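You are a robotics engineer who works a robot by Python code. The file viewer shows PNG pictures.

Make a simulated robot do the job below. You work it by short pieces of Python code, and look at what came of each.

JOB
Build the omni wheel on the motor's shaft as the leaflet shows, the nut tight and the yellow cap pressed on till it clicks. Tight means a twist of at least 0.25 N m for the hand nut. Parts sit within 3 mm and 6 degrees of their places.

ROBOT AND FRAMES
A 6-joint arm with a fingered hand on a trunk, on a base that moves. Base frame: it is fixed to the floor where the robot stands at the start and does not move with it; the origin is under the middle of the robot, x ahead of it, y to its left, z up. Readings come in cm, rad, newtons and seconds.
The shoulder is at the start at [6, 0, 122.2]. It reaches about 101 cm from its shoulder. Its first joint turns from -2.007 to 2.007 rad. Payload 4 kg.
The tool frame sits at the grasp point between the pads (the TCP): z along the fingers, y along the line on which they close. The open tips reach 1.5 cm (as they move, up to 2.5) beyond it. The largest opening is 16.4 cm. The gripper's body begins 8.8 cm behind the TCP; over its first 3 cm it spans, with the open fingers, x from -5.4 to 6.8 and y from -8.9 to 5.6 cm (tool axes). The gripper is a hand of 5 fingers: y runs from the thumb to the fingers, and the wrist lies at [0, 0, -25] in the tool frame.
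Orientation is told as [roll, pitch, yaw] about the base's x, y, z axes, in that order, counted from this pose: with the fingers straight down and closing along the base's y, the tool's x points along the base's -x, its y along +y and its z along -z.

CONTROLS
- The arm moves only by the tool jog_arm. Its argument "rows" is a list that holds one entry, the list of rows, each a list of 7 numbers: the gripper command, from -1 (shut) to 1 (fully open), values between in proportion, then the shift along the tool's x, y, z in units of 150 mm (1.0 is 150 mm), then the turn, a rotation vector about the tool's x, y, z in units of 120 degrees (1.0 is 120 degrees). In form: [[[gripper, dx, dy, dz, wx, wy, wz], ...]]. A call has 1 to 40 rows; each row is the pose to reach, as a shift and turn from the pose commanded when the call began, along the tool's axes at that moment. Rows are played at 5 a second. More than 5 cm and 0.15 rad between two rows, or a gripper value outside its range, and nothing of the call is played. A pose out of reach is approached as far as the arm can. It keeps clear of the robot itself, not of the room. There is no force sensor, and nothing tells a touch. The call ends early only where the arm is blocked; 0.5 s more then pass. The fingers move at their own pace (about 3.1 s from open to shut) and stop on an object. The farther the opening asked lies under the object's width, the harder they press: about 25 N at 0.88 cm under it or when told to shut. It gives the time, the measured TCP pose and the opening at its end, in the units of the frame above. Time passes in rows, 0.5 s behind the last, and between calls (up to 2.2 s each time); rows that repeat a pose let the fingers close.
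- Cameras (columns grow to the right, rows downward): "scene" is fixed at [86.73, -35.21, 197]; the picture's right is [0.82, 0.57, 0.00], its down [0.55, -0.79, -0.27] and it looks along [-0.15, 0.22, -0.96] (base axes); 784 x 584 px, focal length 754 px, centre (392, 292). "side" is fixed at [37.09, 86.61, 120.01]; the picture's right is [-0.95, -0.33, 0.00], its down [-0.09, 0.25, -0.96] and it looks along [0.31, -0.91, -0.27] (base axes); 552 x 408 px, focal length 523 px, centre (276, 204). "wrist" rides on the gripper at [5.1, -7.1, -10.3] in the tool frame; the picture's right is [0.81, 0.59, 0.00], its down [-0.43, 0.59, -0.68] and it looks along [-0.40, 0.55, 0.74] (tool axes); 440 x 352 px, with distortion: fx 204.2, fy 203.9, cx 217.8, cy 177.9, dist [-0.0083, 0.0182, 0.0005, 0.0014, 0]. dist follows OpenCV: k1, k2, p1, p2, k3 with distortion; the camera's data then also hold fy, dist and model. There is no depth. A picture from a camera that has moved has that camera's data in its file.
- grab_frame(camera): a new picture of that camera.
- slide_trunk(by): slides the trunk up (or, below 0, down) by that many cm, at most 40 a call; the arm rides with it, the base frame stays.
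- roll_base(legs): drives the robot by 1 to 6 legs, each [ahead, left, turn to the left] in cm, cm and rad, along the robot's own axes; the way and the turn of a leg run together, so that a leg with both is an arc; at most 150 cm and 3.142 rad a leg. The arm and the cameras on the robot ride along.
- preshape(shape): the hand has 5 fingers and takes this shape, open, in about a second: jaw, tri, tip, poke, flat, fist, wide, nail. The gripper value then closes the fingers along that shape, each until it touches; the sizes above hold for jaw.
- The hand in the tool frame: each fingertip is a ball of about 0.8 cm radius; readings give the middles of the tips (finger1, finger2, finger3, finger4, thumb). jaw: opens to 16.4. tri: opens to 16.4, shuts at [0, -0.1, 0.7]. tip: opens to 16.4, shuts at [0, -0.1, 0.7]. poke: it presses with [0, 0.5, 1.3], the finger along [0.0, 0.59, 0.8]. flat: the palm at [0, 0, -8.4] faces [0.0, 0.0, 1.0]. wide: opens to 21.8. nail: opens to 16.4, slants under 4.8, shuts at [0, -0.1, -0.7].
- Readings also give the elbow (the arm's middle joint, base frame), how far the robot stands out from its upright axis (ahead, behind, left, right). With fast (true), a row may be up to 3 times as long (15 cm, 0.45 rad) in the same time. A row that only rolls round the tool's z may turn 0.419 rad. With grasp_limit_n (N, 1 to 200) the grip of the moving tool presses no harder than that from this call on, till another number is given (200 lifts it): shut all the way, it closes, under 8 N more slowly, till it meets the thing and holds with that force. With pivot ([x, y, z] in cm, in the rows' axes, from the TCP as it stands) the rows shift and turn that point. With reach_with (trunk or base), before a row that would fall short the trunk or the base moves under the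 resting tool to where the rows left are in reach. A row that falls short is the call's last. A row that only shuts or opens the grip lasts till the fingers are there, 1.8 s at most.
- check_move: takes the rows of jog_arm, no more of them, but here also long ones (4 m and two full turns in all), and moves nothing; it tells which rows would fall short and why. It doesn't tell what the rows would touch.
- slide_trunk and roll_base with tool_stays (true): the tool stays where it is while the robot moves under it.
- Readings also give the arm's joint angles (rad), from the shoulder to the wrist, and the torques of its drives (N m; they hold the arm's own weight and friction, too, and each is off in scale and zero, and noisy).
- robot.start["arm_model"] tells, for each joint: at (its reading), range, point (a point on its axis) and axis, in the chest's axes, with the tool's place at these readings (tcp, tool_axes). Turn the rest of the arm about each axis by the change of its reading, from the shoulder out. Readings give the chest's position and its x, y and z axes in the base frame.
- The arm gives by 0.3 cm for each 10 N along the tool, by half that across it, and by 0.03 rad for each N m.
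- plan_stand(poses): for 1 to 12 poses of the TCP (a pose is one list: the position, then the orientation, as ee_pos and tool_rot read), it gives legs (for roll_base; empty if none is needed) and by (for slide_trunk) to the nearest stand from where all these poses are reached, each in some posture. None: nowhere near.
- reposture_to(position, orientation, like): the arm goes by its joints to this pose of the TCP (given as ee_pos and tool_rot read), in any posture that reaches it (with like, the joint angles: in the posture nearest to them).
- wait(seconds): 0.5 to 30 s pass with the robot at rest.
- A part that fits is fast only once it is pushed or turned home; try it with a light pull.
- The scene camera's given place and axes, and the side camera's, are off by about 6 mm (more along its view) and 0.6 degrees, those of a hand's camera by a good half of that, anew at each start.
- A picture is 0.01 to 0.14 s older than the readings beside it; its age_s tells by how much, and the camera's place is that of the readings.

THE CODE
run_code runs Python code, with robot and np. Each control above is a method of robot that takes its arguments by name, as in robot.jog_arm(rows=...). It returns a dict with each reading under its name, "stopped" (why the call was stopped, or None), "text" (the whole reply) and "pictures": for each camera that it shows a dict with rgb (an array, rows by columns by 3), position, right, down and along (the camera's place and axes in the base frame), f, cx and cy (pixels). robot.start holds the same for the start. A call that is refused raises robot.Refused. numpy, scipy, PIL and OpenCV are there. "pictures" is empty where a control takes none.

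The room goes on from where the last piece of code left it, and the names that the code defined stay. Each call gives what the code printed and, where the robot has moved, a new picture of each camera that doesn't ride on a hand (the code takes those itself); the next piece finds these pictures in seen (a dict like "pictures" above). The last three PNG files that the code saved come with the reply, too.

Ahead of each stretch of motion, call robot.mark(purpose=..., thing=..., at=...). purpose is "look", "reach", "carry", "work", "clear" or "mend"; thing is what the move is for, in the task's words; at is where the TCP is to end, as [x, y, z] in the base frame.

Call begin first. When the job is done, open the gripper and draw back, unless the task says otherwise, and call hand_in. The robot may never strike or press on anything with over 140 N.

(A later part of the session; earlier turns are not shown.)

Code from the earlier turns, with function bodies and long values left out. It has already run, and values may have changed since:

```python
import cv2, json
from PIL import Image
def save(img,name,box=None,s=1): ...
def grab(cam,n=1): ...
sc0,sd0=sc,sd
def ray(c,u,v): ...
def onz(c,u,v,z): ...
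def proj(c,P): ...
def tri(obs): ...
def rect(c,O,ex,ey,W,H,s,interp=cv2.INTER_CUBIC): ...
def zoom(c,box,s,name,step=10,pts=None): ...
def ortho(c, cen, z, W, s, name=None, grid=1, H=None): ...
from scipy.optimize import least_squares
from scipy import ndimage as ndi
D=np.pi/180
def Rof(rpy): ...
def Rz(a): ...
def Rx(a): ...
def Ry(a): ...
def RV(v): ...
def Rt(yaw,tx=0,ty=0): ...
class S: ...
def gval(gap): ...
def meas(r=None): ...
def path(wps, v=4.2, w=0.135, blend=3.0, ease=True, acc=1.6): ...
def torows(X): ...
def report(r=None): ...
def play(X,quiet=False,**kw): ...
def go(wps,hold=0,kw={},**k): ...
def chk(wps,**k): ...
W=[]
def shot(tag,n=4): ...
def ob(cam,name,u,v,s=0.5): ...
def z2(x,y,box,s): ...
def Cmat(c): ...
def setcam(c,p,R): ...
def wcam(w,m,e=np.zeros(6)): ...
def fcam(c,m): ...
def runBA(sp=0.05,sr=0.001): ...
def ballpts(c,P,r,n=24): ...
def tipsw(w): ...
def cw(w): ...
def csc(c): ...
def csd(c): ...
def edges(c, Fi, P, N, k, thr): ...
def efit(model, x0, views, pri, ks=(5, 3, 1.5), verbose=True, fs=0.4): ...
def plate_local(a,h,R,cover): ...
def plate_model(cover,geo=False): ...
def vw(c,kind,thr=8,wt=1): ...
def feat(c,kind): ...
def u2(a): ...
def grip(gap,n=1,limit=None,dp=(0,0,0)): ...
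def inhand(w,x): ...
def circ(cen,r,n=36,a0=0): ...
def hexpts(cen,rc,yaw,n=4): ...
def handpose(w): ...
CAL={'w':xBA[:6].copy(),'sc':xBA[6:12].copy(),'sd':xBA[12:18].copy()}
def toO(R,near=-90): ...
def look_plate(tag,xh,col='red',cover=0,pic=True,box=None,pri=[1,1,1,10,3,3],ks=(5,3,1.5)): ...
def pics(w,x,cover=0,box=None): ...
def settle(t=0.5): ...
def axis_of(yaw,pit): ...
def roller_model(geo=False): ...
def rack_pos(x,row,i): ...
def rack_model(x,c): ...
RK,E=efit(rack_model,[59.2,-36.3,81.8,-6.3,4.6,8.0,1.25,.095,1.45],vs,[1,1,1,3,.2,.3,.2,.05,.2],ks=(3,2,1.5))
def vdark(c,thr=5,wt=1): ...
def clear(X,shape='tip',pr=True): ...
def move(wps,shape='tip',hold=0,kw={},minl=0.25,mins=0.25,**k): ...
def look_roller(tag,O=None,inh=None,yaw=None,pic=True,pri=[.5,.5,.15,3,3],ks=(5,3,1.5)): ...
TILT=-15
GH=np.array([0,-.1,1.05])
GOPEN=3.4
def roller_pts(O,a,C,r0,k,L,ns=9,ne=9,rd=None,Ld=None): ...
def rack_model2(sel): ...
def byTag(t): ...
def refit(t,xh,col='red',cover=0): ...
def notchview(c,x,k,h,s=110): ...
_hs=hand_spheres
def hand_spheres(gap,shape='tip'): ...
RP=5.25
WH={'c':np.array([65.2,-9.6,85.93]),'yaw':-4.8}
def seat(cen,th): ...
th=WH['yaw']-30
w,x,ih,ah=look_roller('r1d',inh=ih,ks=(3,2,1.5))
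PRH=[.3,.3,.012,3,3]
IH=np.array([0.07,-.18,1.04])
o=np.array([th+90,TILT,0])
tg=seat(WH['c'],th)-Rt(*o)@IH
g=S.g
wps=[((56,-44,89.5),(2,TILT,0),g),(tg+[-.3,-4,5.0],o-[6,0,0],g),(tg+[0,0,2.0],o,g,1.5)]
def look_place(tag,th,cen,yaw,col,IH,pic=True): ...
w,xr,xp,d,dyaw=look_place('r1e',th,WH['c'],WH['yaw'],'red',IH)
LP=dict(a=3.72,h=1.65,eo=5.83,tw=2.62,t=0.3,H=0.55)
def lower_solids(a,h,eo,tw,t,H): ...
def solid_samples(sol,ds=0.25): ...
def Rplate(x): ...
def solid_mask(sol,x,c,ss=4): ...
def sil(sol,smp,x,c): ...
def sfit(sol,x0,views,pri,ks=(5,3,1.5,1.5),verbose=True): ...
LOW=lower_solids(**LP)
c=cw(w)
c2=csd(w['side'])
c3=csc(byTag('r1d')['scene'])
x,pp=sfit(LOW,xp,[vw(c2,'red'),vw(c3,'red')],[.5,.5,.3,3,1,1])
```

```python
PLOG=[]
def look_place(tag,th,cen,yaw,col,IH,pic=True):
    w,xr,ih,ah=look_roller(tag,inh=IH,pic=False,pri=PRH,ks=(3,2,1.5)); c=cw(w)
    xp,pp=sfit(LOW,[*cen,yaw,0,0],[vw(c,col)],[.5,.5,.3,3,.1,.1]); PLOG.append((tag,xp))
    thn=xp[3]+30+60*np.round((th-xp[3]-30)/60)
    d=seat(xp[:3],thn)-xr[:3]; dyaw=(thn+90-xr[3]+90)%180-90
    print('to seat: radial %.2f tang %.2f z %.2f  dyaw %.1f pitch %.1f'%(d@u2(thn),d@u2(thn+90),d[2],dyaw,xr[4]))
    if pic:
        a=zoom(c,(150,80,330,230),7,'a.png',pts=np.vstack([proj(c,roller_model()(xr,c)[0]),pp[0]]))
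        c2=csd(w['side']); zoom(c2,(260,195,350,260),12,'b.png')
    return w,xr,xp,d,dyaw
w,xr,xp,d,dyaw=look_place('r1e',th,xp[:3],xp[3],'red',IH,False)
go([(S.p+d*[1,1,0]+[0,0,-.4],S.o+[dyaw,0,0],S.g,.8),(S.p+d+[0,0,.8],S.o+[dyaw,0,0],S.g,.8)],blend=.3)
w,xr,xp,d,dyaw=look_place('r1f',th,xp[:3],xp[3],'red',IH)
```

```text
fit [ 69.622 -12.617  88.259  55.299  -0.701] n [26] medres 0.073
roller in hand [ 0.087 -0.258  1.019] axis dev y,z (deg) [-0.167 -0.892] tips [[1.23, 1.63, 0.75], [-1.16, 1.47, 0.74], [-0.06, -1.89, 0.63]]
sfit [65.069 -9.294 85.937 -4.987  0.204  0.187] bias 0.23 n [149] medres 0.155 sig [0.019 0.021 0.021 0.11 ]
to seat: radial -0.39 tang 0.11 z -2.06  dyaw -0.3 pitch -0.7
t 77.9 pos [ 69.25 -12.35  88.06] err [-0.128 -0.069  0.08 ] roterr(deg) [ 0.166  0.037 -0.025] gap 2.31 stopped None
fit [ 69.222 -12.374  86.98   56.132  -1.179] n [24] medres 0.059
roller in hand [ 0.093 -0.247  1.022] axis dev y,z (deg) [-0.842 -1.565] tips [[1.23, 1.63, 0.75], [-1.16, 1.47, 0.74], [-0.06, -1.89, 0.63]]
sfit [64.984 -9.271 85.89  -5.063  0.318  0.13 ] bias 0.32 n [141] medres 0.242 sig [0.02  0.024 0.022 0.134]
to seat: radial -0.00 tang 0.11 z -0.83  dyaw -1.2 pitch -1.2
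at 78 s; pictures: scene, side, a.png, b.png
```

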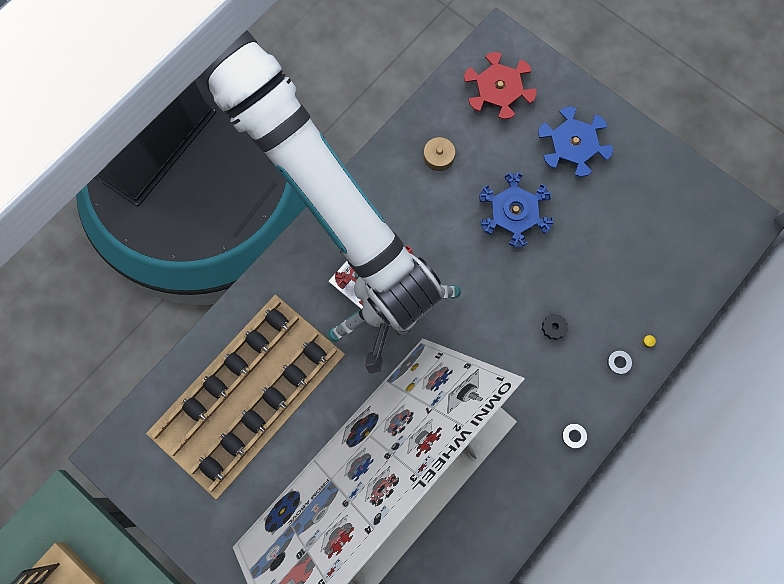

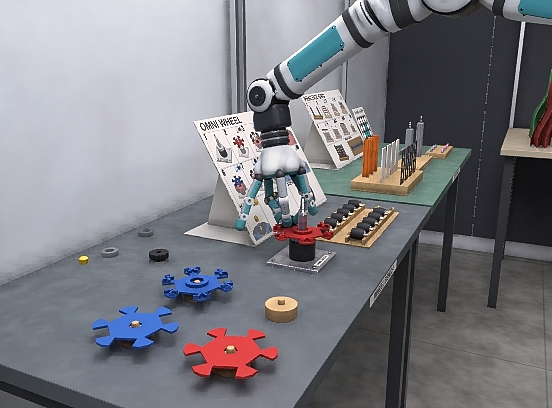

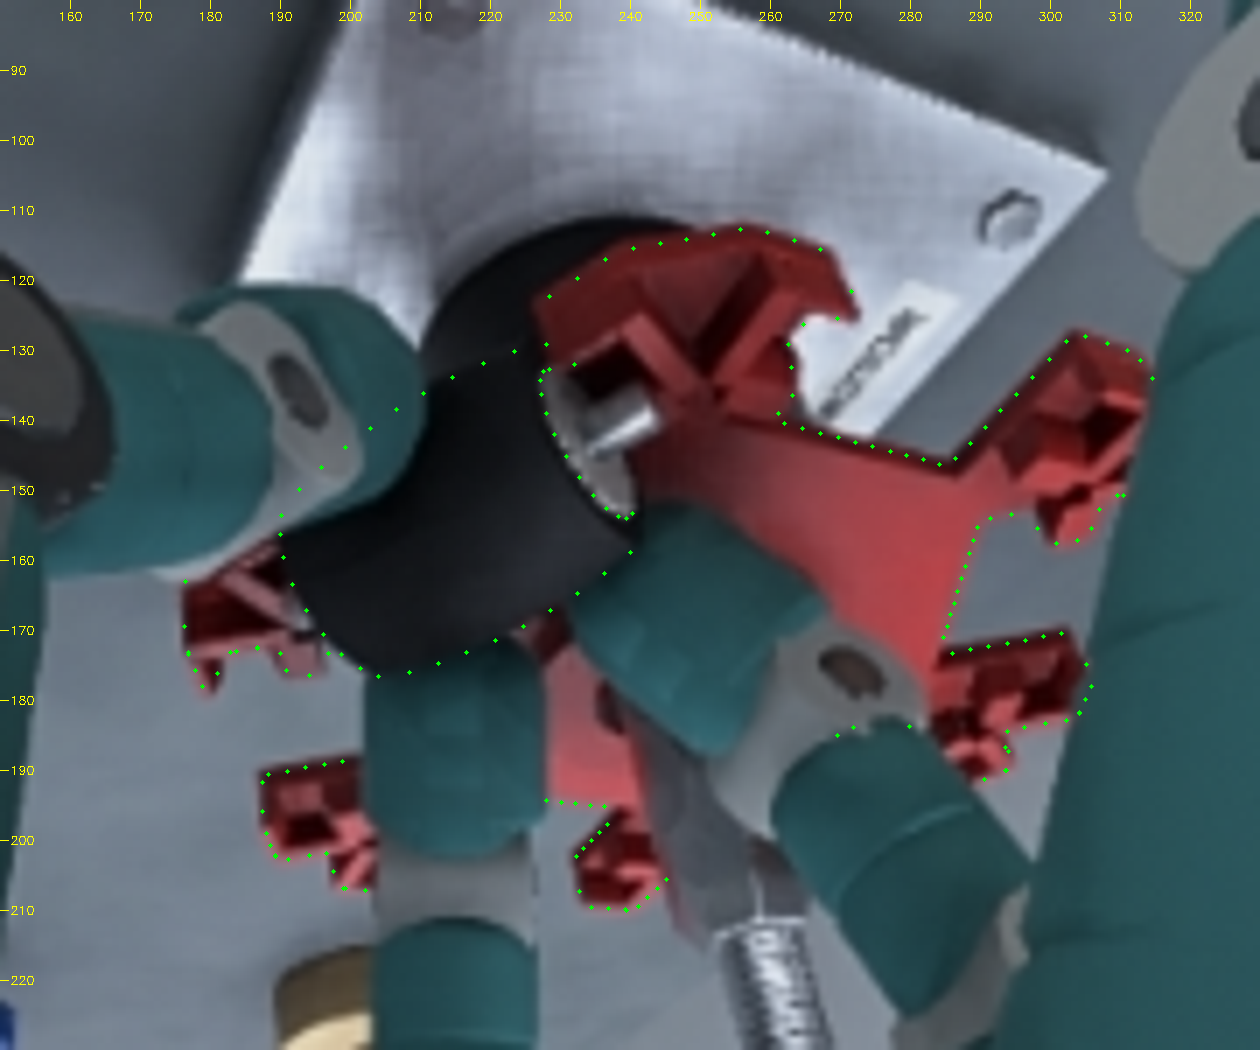

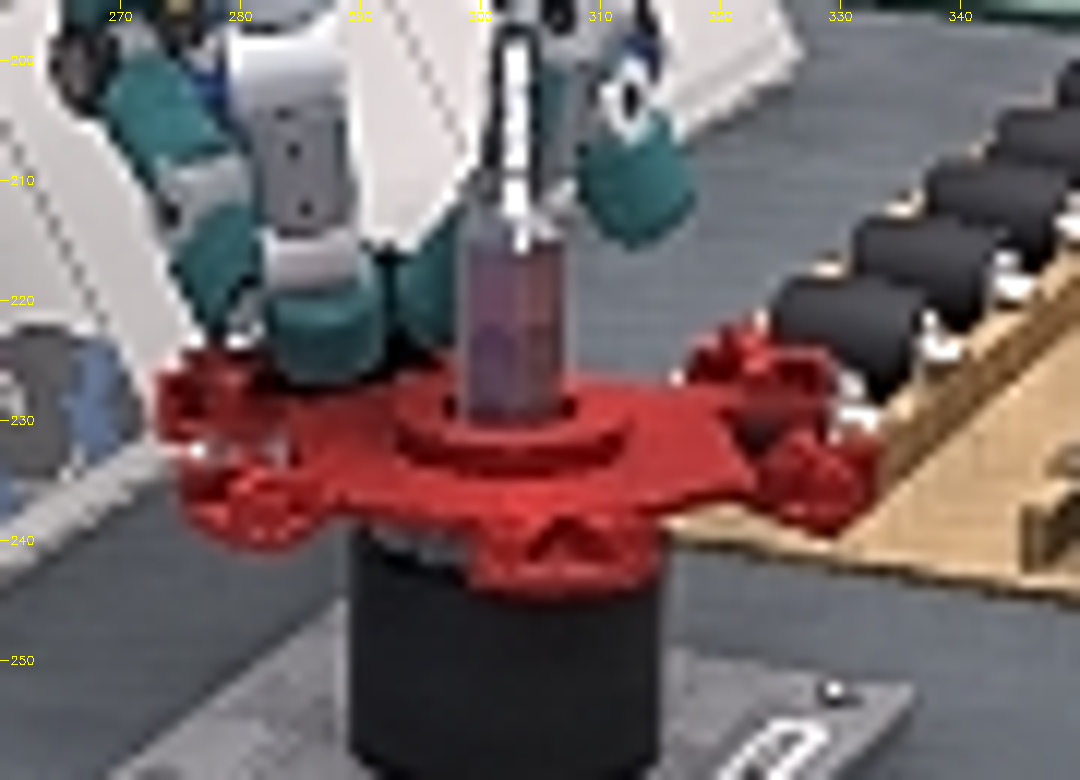

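```python
go([(S.p+d*[1,1,0]*.9+[0,0,d[2]+.1],S.o+[-.4,0,0],S.g,.5)])
w,xr,xp,d,dyaw=look_place('r1g',th,xp[:3],xp[3],'red',IH,False)
robot.mark(purpose='clear',thing='roller 1',at=list(map(float,S.p+[0,0,3])))
grip(3.3,1)
w,xr,xp,d,dyaw=look_place('r1h',th,xp[:3],xp[3],'red',IH+[0,0,.1])
```

```text
t 78.7 pos [ 69.57 -12.23  87.3 ] err [ 0.138 -0.028  0.051] roterr(deg) [ 0.067 -0.104 -0.14 ] gap 2.32 stopped None
fit [ 69.496 -12.374  86.308  55.038  -0.11 ] n [24] medres 0.124
roller in hand [ 0.097 -0.298  1.007] axis dev y,z (deg) [-0.592 -0.396] tips [[1.28, 1.53, 0.7], [-1.16, 1.47, 0.74], [0.04, -2.01, 0.61]]
sfit [65.092 -9.225 86.162 -4.979  2.992  5.721] bias 0.18 n [119] medres 0.193 sig [0.017 0.023 0.018 0.153]
to seat: radial -0.16 tang 0.06 z 0.11  dyaw -0.0 pitch -0.1
t 79.9 pos [ 69.4  -12.31  87.3 ] err [-0.032 -0.108  0.051] roterr(deg) [ 0.133 -0.011 -0.14 ] gap 3.37 stopped None
[[9.39, -2.99, 0.43], [1.61, 1.98, 0.67], [-1.37, 1.86, 0.65], [-9.4, -3.13, 0.33], [-0.04, -2.58, 0.57]]
fit [ 69.485 -12.554  86.132  54.771   0.195] n [33] medres 0.169
roller in hand [ 0.141 -0.511  1.049] axis dev y,z (deg) [-0.393 -0.041] tips [[1.61, 1.98, 0.67], [-1.37, 1.86, 0.65], [-0.04, -2.58, 0.57]]
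sfit [65.012 -9.336 86.173 -5.146  3.115  5.19 ] bias 0.23 n [115] medres 0.195 sig [0.016 0.022 0.018 0.17 ]
to seat: radial -0.26 tang 0.06 z 0.30  dyaw 0.1 pitch 0.2
at 80 s; pictures: scene, side, a.png, b.png
```

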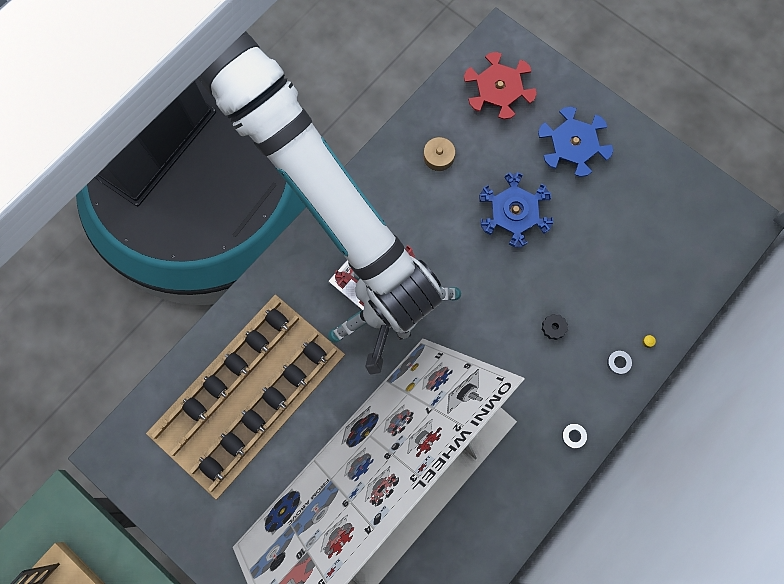

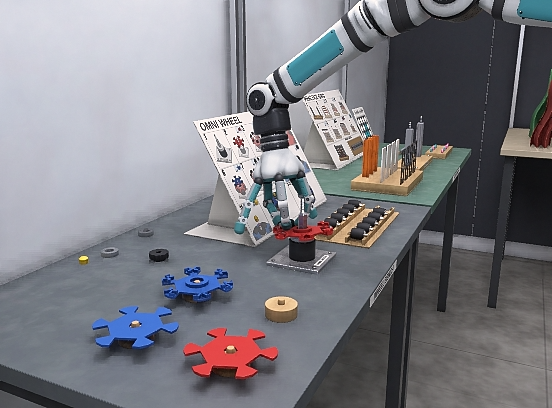

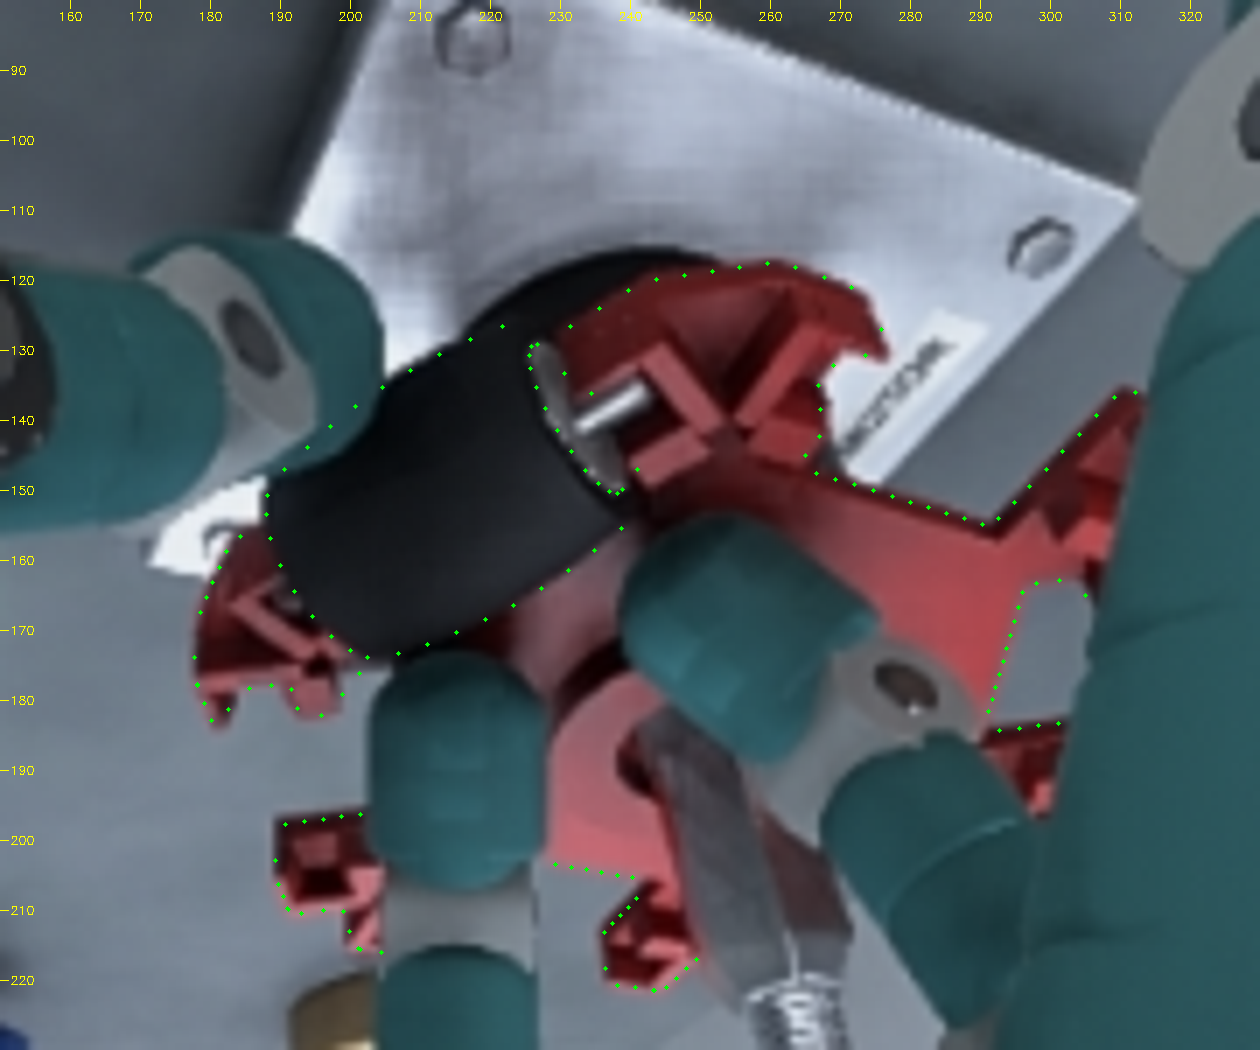

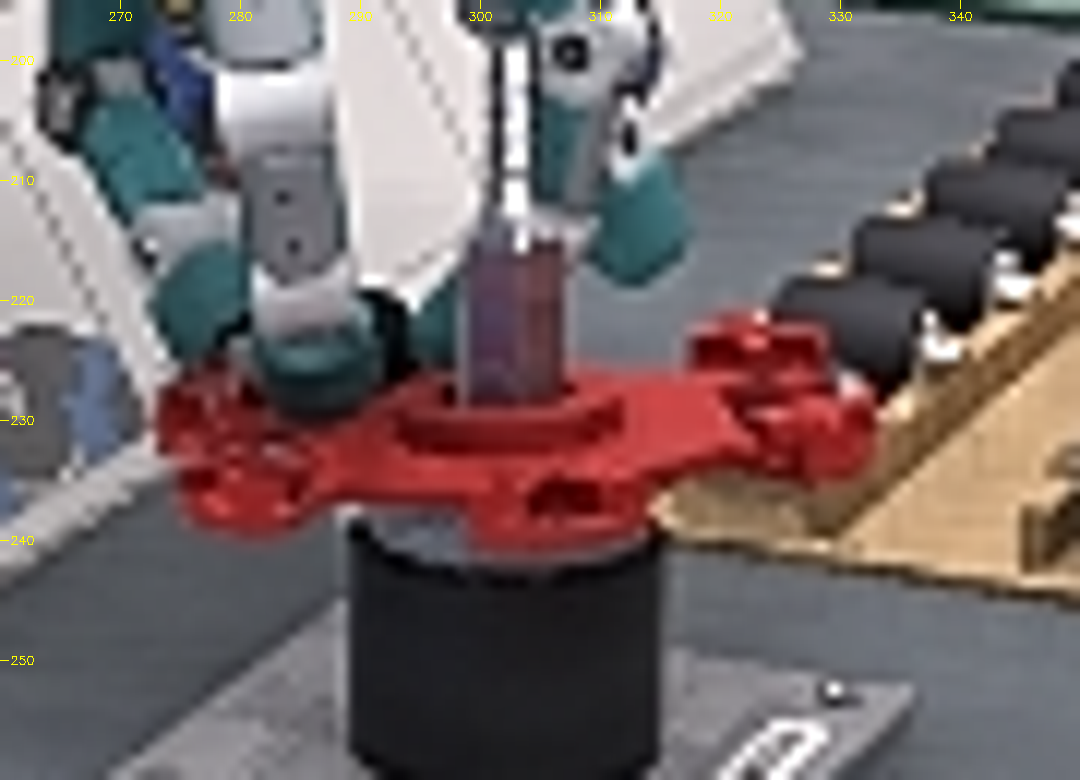

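```python
R=Rt(*S.o)
go([(S.p-R[:,2]*3.0,S.o,S.g,1.2)])
w=shot('r1i'); c=cw(w)
xp,pp=sfit(LOW,[*xp[:3],xp[3],1.5,2.5],[vw(c,'red')],[.5,.5,.3,3,5,5],ks=(6,4,3,1.5,1.5))
zoom(c,(150,60,330,210),7,'a.png',pts=pp[0]); zoom(csd(w['side']),(260,195,350,260),12,'b.png')
```

```text
t 81.0 pos [ 70.12 -12.61  90.17] err [0.056 0.043 0.023] roterr(deg) [ 0.067 -0.104 -0.14 ] gap 3.34 stopped None
sfit [65.045 -9.277 85.854 -4.918  0.091  0.329] bias 0.15 n [190] medres 0.196 sig [0.016 0.019 0.02  0.123]
at 81 s; pictures: scene, side, a.png, b.png
```

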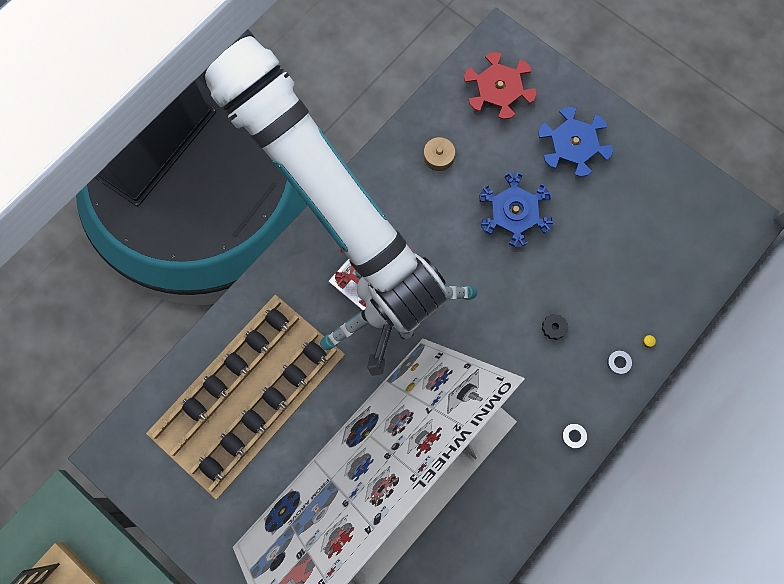

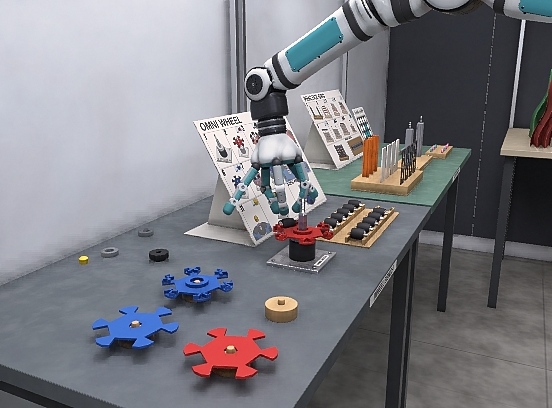

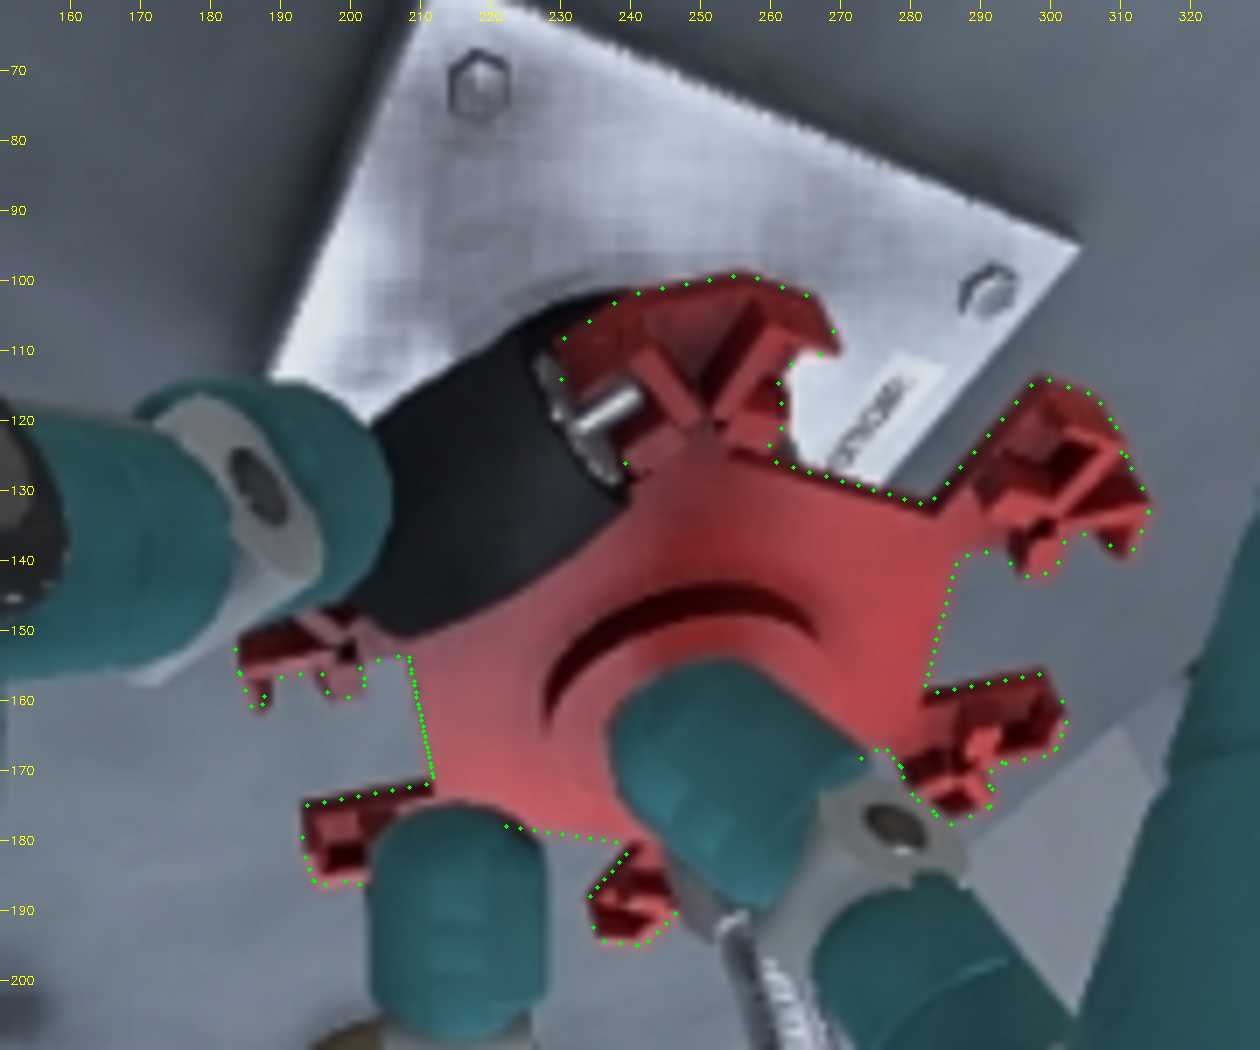

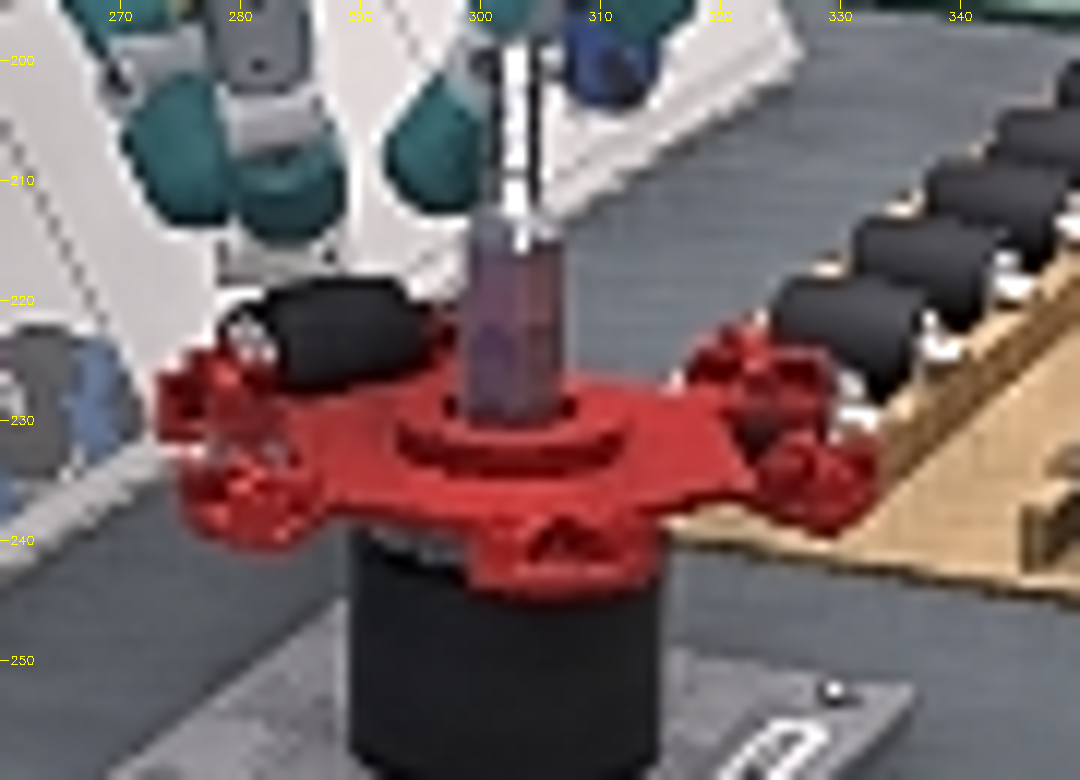

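```python
thn=xp[3]-30; s0=seat(xp[:3],thn)
xr,E=efit(roller_model(),[*s0,thn+90,0],[vdark(c)],[.5,.5,.5,5,5],ks=(4,2,1.5))
d=xr[:3]-s0; print('wrist: radial %.2f tang %.2f z %.2f'%(d@u2(thn),d@u2(thn+90),d[2]))
c2=csd(w['side']); s2=seat([65.067,-9.698,85.95],thn)
def axle_pts(O,a): return np.vstack([circ([0,0,0],.25,8)[0]@np.array([np.cross(a,[0,0,1]),[0,0,1],a])+O+s*a for s in(-2.2,2.2)])
a1=zoom(c2,(268,210,304,236),18,None,pts=proj(c2,np.vstack([roller_pts(s2,u2(thn+90),c2['position'],1.24,.08,1.49)[0][:27],axle_pts(s2,u2(thn+90))])))
a2=zoom(c2,(268,210,304,236),18,None)
Image.fromarray(np.vstack([a1,a2])).save('b.png')
zoom(c,(175,90,275,170),12,'a.png',pts=proj(c,np.vstack([roller_pts(s0,u2(thn+90),c['position'],1.24,.08,1.49)[0],axle_pts(s0,u2(thn+90))])))
```

```text
fit [ 69.511 -12.569  86.473  56.061  -1.564] n [36] medres 0.122
wrist: radial 0.30 tang -0.14 z 0.36
at 81 s; pictures: b.png, a.png
```

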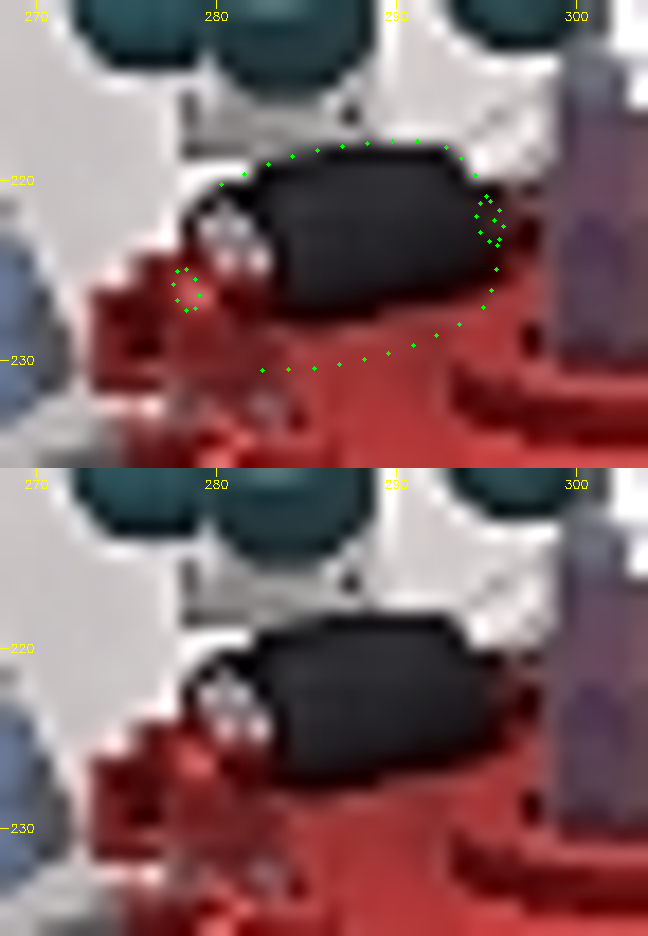

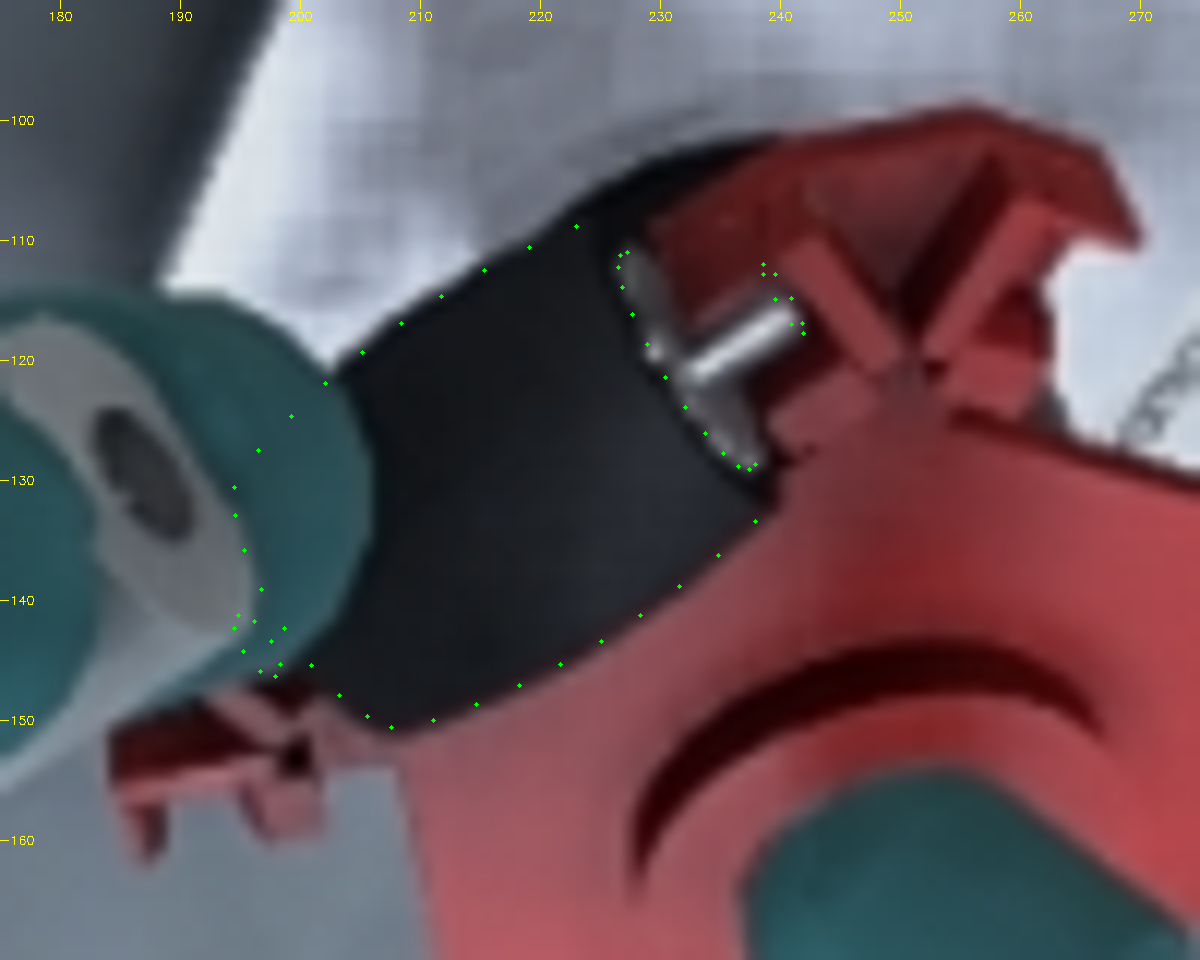

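```python
idx=lambda t:[i for i,w in enumerate(W) if w['tag']==t][-1]
for k,uv in {'sC':(163.3,68.2),'sD':(239.3,28.6),'sA':(263.2,108),'top':(215.4,149.5)}.items(): ob(idx('p27'),k,*uv,.4)
for k,uv in {'sC':(218.6,72.9),'sD':(291.1,102.3),'mD':(304.7,95.4)}.items(): ob(idx('r1i'),k,*uv,.4)
for k,uv in {'sC':(215.5,75.8),'sD':(290.8,106.7),'mD':(304.5,100.5),'top':(266.3,236.8)}.items(): ob(idx('r1e'),k,*uv,.4)
ob(idx('p20'),'pegRL',493/3,548/3,.4); ob(idx('p20'),'pegRT',583/3,738/3,.5); ob(idx('p15'),'pegRL',747/3,527/3,.4); ob(idx('p7'),'pegRL',820/3,460/3,.5); ob(idx('p9'),'pegRL',776/3,656/3,.5); ob(idx('p19'),'pegRL',864/3,537/3,.5)
xBA2,PT2=runBA(0.07,0.0015)
print(CAL['w'])
```

```text
cost 31.64119072207585 109
mount [ 0.174  0.122 -0.248] [-0.022  0.1   -0.066] sig [0.065 0.058 0.227] [0.095 0.096 0.108]
scene [ 0.057 -0.064 -0.23 ] [-0.856 -0.082 -0.253] side [ 0.167 -0.137 -0.534] [ 0.084 -0.016  0.161]
[[-0.011  0.008  0.006  0.016 -0.011  0.011]
 [ 0.027 -0.031 -0.025 -0.036  0.003 -0.019]
 [ 0.101  0.058 -0.001 -0.003 -0.01  -0.047]
 [-0.052  0.01  -0.007  0.009  0.011  0.019]
 [-0.083  0.122 -0.059  0.001 -0.001 -0.003]
 [-0.032 -0.045 -0.037  0.002  0.009  0.001]
 [-0.061 -0.054 -0.05  -0.009 -0.03   0.036]
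 [ 0.024  0.001  0.028  0.003 -0.006 -0.002]
 [ 0.059  0.004  0.152  0.006 -0.008 -0.004]
 [ 0.026  0.045  0.033  0.008 -0.007  0.003]
 [ 0.019 -0.076  0.014 -0.    -0.003 -0.011]
 [ 0.009  0.074  0.105 -0.008 -0.008  0.02 ]
 [-0.083 -0.014  0.027 -0.009  0.038 -0.023]
 [ 0.002 -0.017 -0.062 -0.005 -0.017  0.023]
 [ 0.03  -0.026 -0.019 -0.005 -0.002 -0.008]]
cap [106.333   6.04   80.717] [0.134 0.114 0.246]
mA [60.203 -3.53  80.447] [0.062 0.055 0.217]
mB [71.061 -4.713 80.446] [0.067 0.059 0.218]
mC [ 69.901 -15.592  80.448] [0.069 0.061 0.218]
mD [ 59.028 -14.401  80.452] [0.063 0.054 0.216]
nut [92.909 -0.471 81.324] [0.105 0.1   0.245]
pegBL [77.596 12.225 82.406] [0.09  0.063 0.215]
pegBT [79.32  28.147 82.395] [0.11  0.103 0.215]
pegRL [61.579 13.964 82.388] [0.059 0.053 0.214]
pegRT [63.361 29.937 82.405] [0.093 0.112 0.215]
rkFL [ 68.136 -22.547  80.047] [0.094 0.089 0.234]
rkFR [ 64.86  -51.302  80.047] [0.191 0.194 0.235]
rkNL [ 53.261 -20.865  80.047] [0.084 0.084 0.233]
rkNR [ 50.002 -49.732  80.049] [0.143 0.151 0.235]
sA [61.157 -4.716 80.697] [0.06  0.054 0.214]
sB [69.911 -5.693 80.69 ] [0.065 0.058 0.214]
sC [ 68.957 -14.444  80.696] [0.059 0.054 0.213]
sD [ 60.201 -13.454  80.693] [0.062 0.052 0.214]
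top [65.069 -9.558 93.038] [0.059 0.049 0.22 ]
w1 [104.229   0.485  80.632] [0.128 0.112 0.245]
w2 [104.231 -13.13   80.538] [0.126 0.116 0.262]
res (6, 'w1') [1.586 0.105]
res (37, 'mD') [ 0.034 -0.612]
res (20, 'pegRL') [-0.118  1.029]
[ 0.011  0.062 -0.267 -0.001  0.001 -0.002]
at 81 s; pictures: none, as the robot has not moved
```

```python
CAL={'w':xBA2[:6].copy(),'sc':xBA2[6:12].copy(),'sd':xBA2[12:18].copy()}; PT=PT2
SC0=csc(sc0);SD0=csd(sd0); SH=np.array([65.07,-9.56,0])
LF=[tri([(SC0,*a),(SD0,*b)])[0] for a,b in [((524.5,378.5),(193,121)),((423,338.5),(255,245)),((232.5,547),(327,200))]]
LFO=LF[1]; lex=(LF[2]-LF[1]); lex/=np.linalg.norm(lex); ley=LF[0]-LF[1]; ley-=lex*(ley@lex); ley/=np.linalg.norm(ley)
allr=[(a,b) for a in(0,1) for b in range(6)]
xr_,E=efit(rack_model2(allr),[*RK[:6],1.24,.08,1.49,.8,1.48],[vdark(SC0),vdark(cw(W[1])),vdark(cw(byTag('r1a'))),vdark(SD0,wt=.5)],[.5,.5,.3,1,.02,.03,.03,.02,.05,.05,.05],ks=(3,2,1.5))
RK[:6]=xr_[:6]
xs=[sfit(LOW,[65.07,-9.56,85.85,-5,0,0],[vw(cw(byTag(t)),'red')],[.5,.5,.3,3,.3,.3])[0] for t in('r1e','r1f','r1i')]
WH={'c':np.mean(xs,0)[:3],'yaw':np.mean(xs,0)[3]}; print(WH)
left=set(allr)-{(0,5)}
def look_rack(tag,row,i,pic=True):
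    w=shot(tag); c=cw(w); p,R=handpose(w)
    sel=[q for q in left if abs(q[1]-i)<=2]
    x,E=efit(rack_model2(sel),[*RK[:6],1.25,.08,1.49,.8,1.48],[vdark(c)],[.4,.4,.05,.3,.005,.01,.02,.005,.01,.02,.01],ks=(4,2,1.5),verbose=False)
    O=rack_pos(x,row,i)
    xr,E=efit(roller_model(),[*O,x[3],0],[vdark(c)],[.15,.15,.01,1,1],ks=(2,1.5),verbose=False)
    ih=R.T@(xr[:3]-p); print('rack fit',O,'roller',xr[:3]-O,'n',int(E[0][2].sum()),'in hand',ih)
    if pic: zoom(c,(140,70,300,230),7,'a.png',pts=np.vstack([proj(c,roller_pts(rack_pos(x,*q),u2(x[3]),c['position'],1.25,.08,1.49)[0]) for q in sel]))
    return w,ih
def reach_roller(n,row,i,yaw,via,ty=0,tilt=TILT,gh=GH):
    O=rack_pos(RK,row,i); o=np.array([yaw,tilt,ty]); R=Rt(*o); tg=O-R@gh; g=gval(GOPEN)
    robot.mark(purpose='reach',thing='roller %d'%n,at=list(map(float,tg)))
    wps=[(p,oo,g) for p,oo in via(o,tg)]+[(tg-R[:,2]*6.5,o,g),(tg-R[:,2]*2.8,o,g,2)]
    move(wps,blend=2.5)
    return look_rack('r%da'%n,row,i)
via=lambda o,tg:[(S.p+[-1,-3,2.5],S.o*.9+o*.1),((60,-32,92),S.o*.35+o*.65)]
w,ih=reach_roller(2,0,4,RK[3],via)
```

```text
fit [ 59.093 -36.126  81.804  -6.339   4.591   8.015   1.267   0.082   1.462   0.78    1.488] n [356, 279, 152, 292] medres 0.261
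sfit [64.932 -9.396 85.913 -5.017  0.19   0.268] bias 0.22 n [147] medres 0.161 sig [0.019 0.021 0.021 0.112]
sfit [64.842 -9.368 85.862 -5.083  0.272  0.227] bias 0.33 n [142] medres 0.213 sig [0.019 0.024 0.021 0.136]
sfit [64.907 -9.383 85.834 -4.974  0.02   0.276] bias 0.15 n [191] medres 0.193 sig [0.015 0.018 0.019 0.121]
{'c': array([64.894, -9.382, 85.87 ]), 'yaw': np.float64(-5.024680874525532)}
rows 12 clear: leaflet 3.9 shaft 2.4 table 3.1
t 83.9 pos [ 54.18 -43.42  85.55] err [-0.071  0.003  0.001] roterr(deg) [0.252 0.088 0.266] gap 3.34 stopped None
rack fit [ 54.432 -42.373  81.762] roller [0.02  0.007 0.002] n 25 in hand [-0.183  0.097  3.929]
at 84 s; pictures: scene, side, a.png
```

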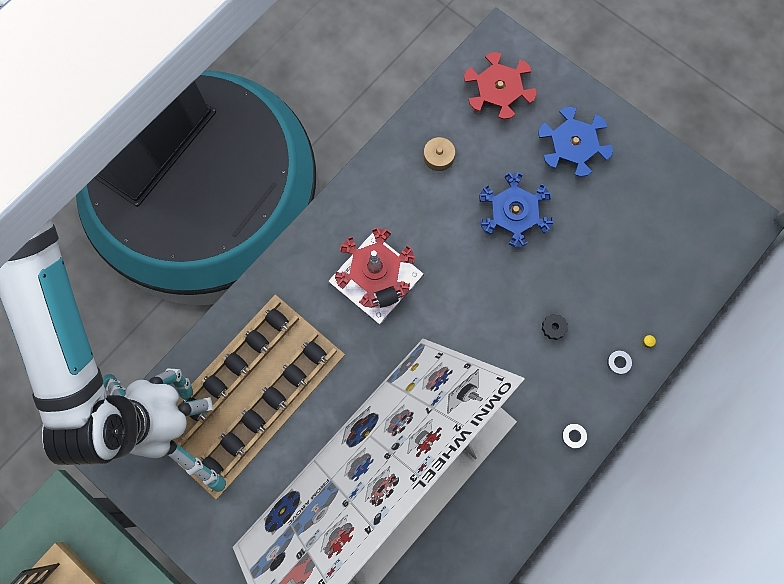

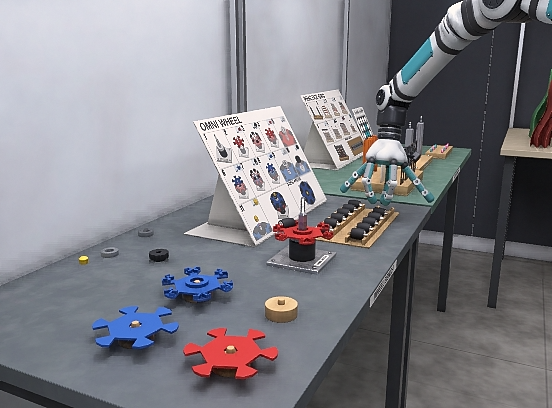

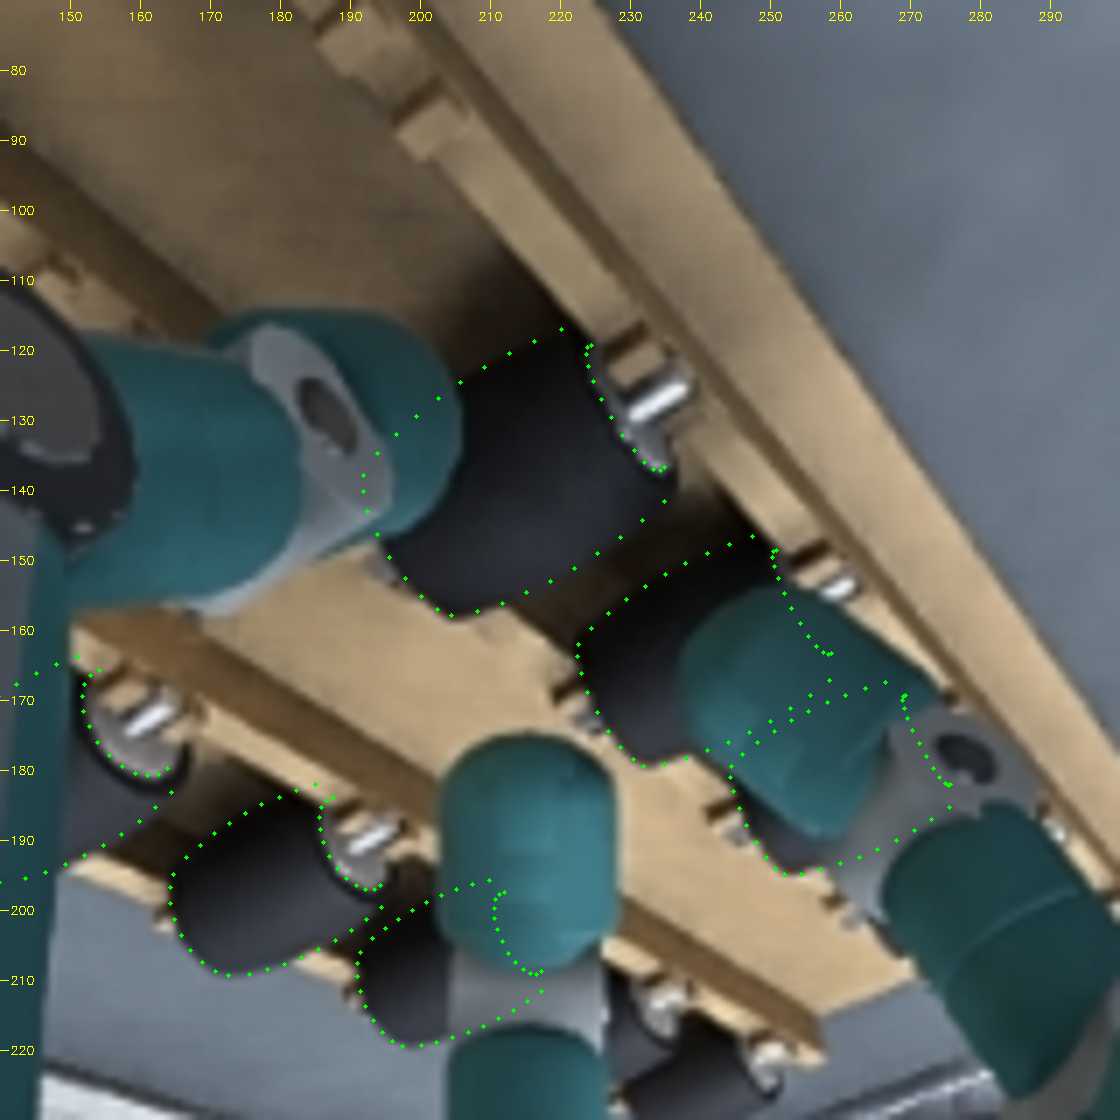

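```python
def pinch_roller(n,ih,gh=GH,pic=True):
    R=Rt(*S.o); d=ih-gh; assert np.abs(d[:2]).max()<0.6 and 2<d[2]<3.6
    X=path([(S.p+R@(d*[1,1,.35]),S.o,S.g,1.2),(S.p+R@d,S.o,S.g,1.0)],blend=.5)
    X=np.vstack([X,X[-1],np.r_[X[-1,:6],gval(1.4)]])
    play(X,grasp_limit_n=7); print(S.r['fingertips'],S.r['joint torques'])
    return look_roller('r%dc'%n,inh=gh,pri=PRH,ks=(4,2,1.5),pic=pic)
w,x,ih,ah=pinch_roller(2,ih)
zoom(w['scene'],(130,370,260,500),8,'b.png'); zoom(w['side'],(330,160,450,240),10,'c.png')
```

```text
t 86.3 pos [ 54.62 -42.62  82.85] err [ 0.084 -0.107  0.031] roterr(deg) [ 0.107 -0.185  0.266] gap 2.43 stopped None
[[10.5, -3.28, -0.43], [1.06, 1.59, 0.67], [-1.13, 1.61, 0.66], [-10.29, -3.19, -0.21], [0.02, -1.97, 0.53]] [-0.23, -25.58, 1.67, -6.14, -0.08, 0.66, 0.05]
fit [ 54.568 -42.533  81.823  -7.073   0.887] n [27] medres 0.132
roller in hand [ 0.082 -0.165  1.029] axis dev y,z (deg) [0.807 0.907] tips [[1.06, 1.59, 0.67], [-1.13, 1.61, 0.66], [0.02, -1.97, 0.53]]
at 86 s; pictures: scene, side, a.png, b.png, c.png
```

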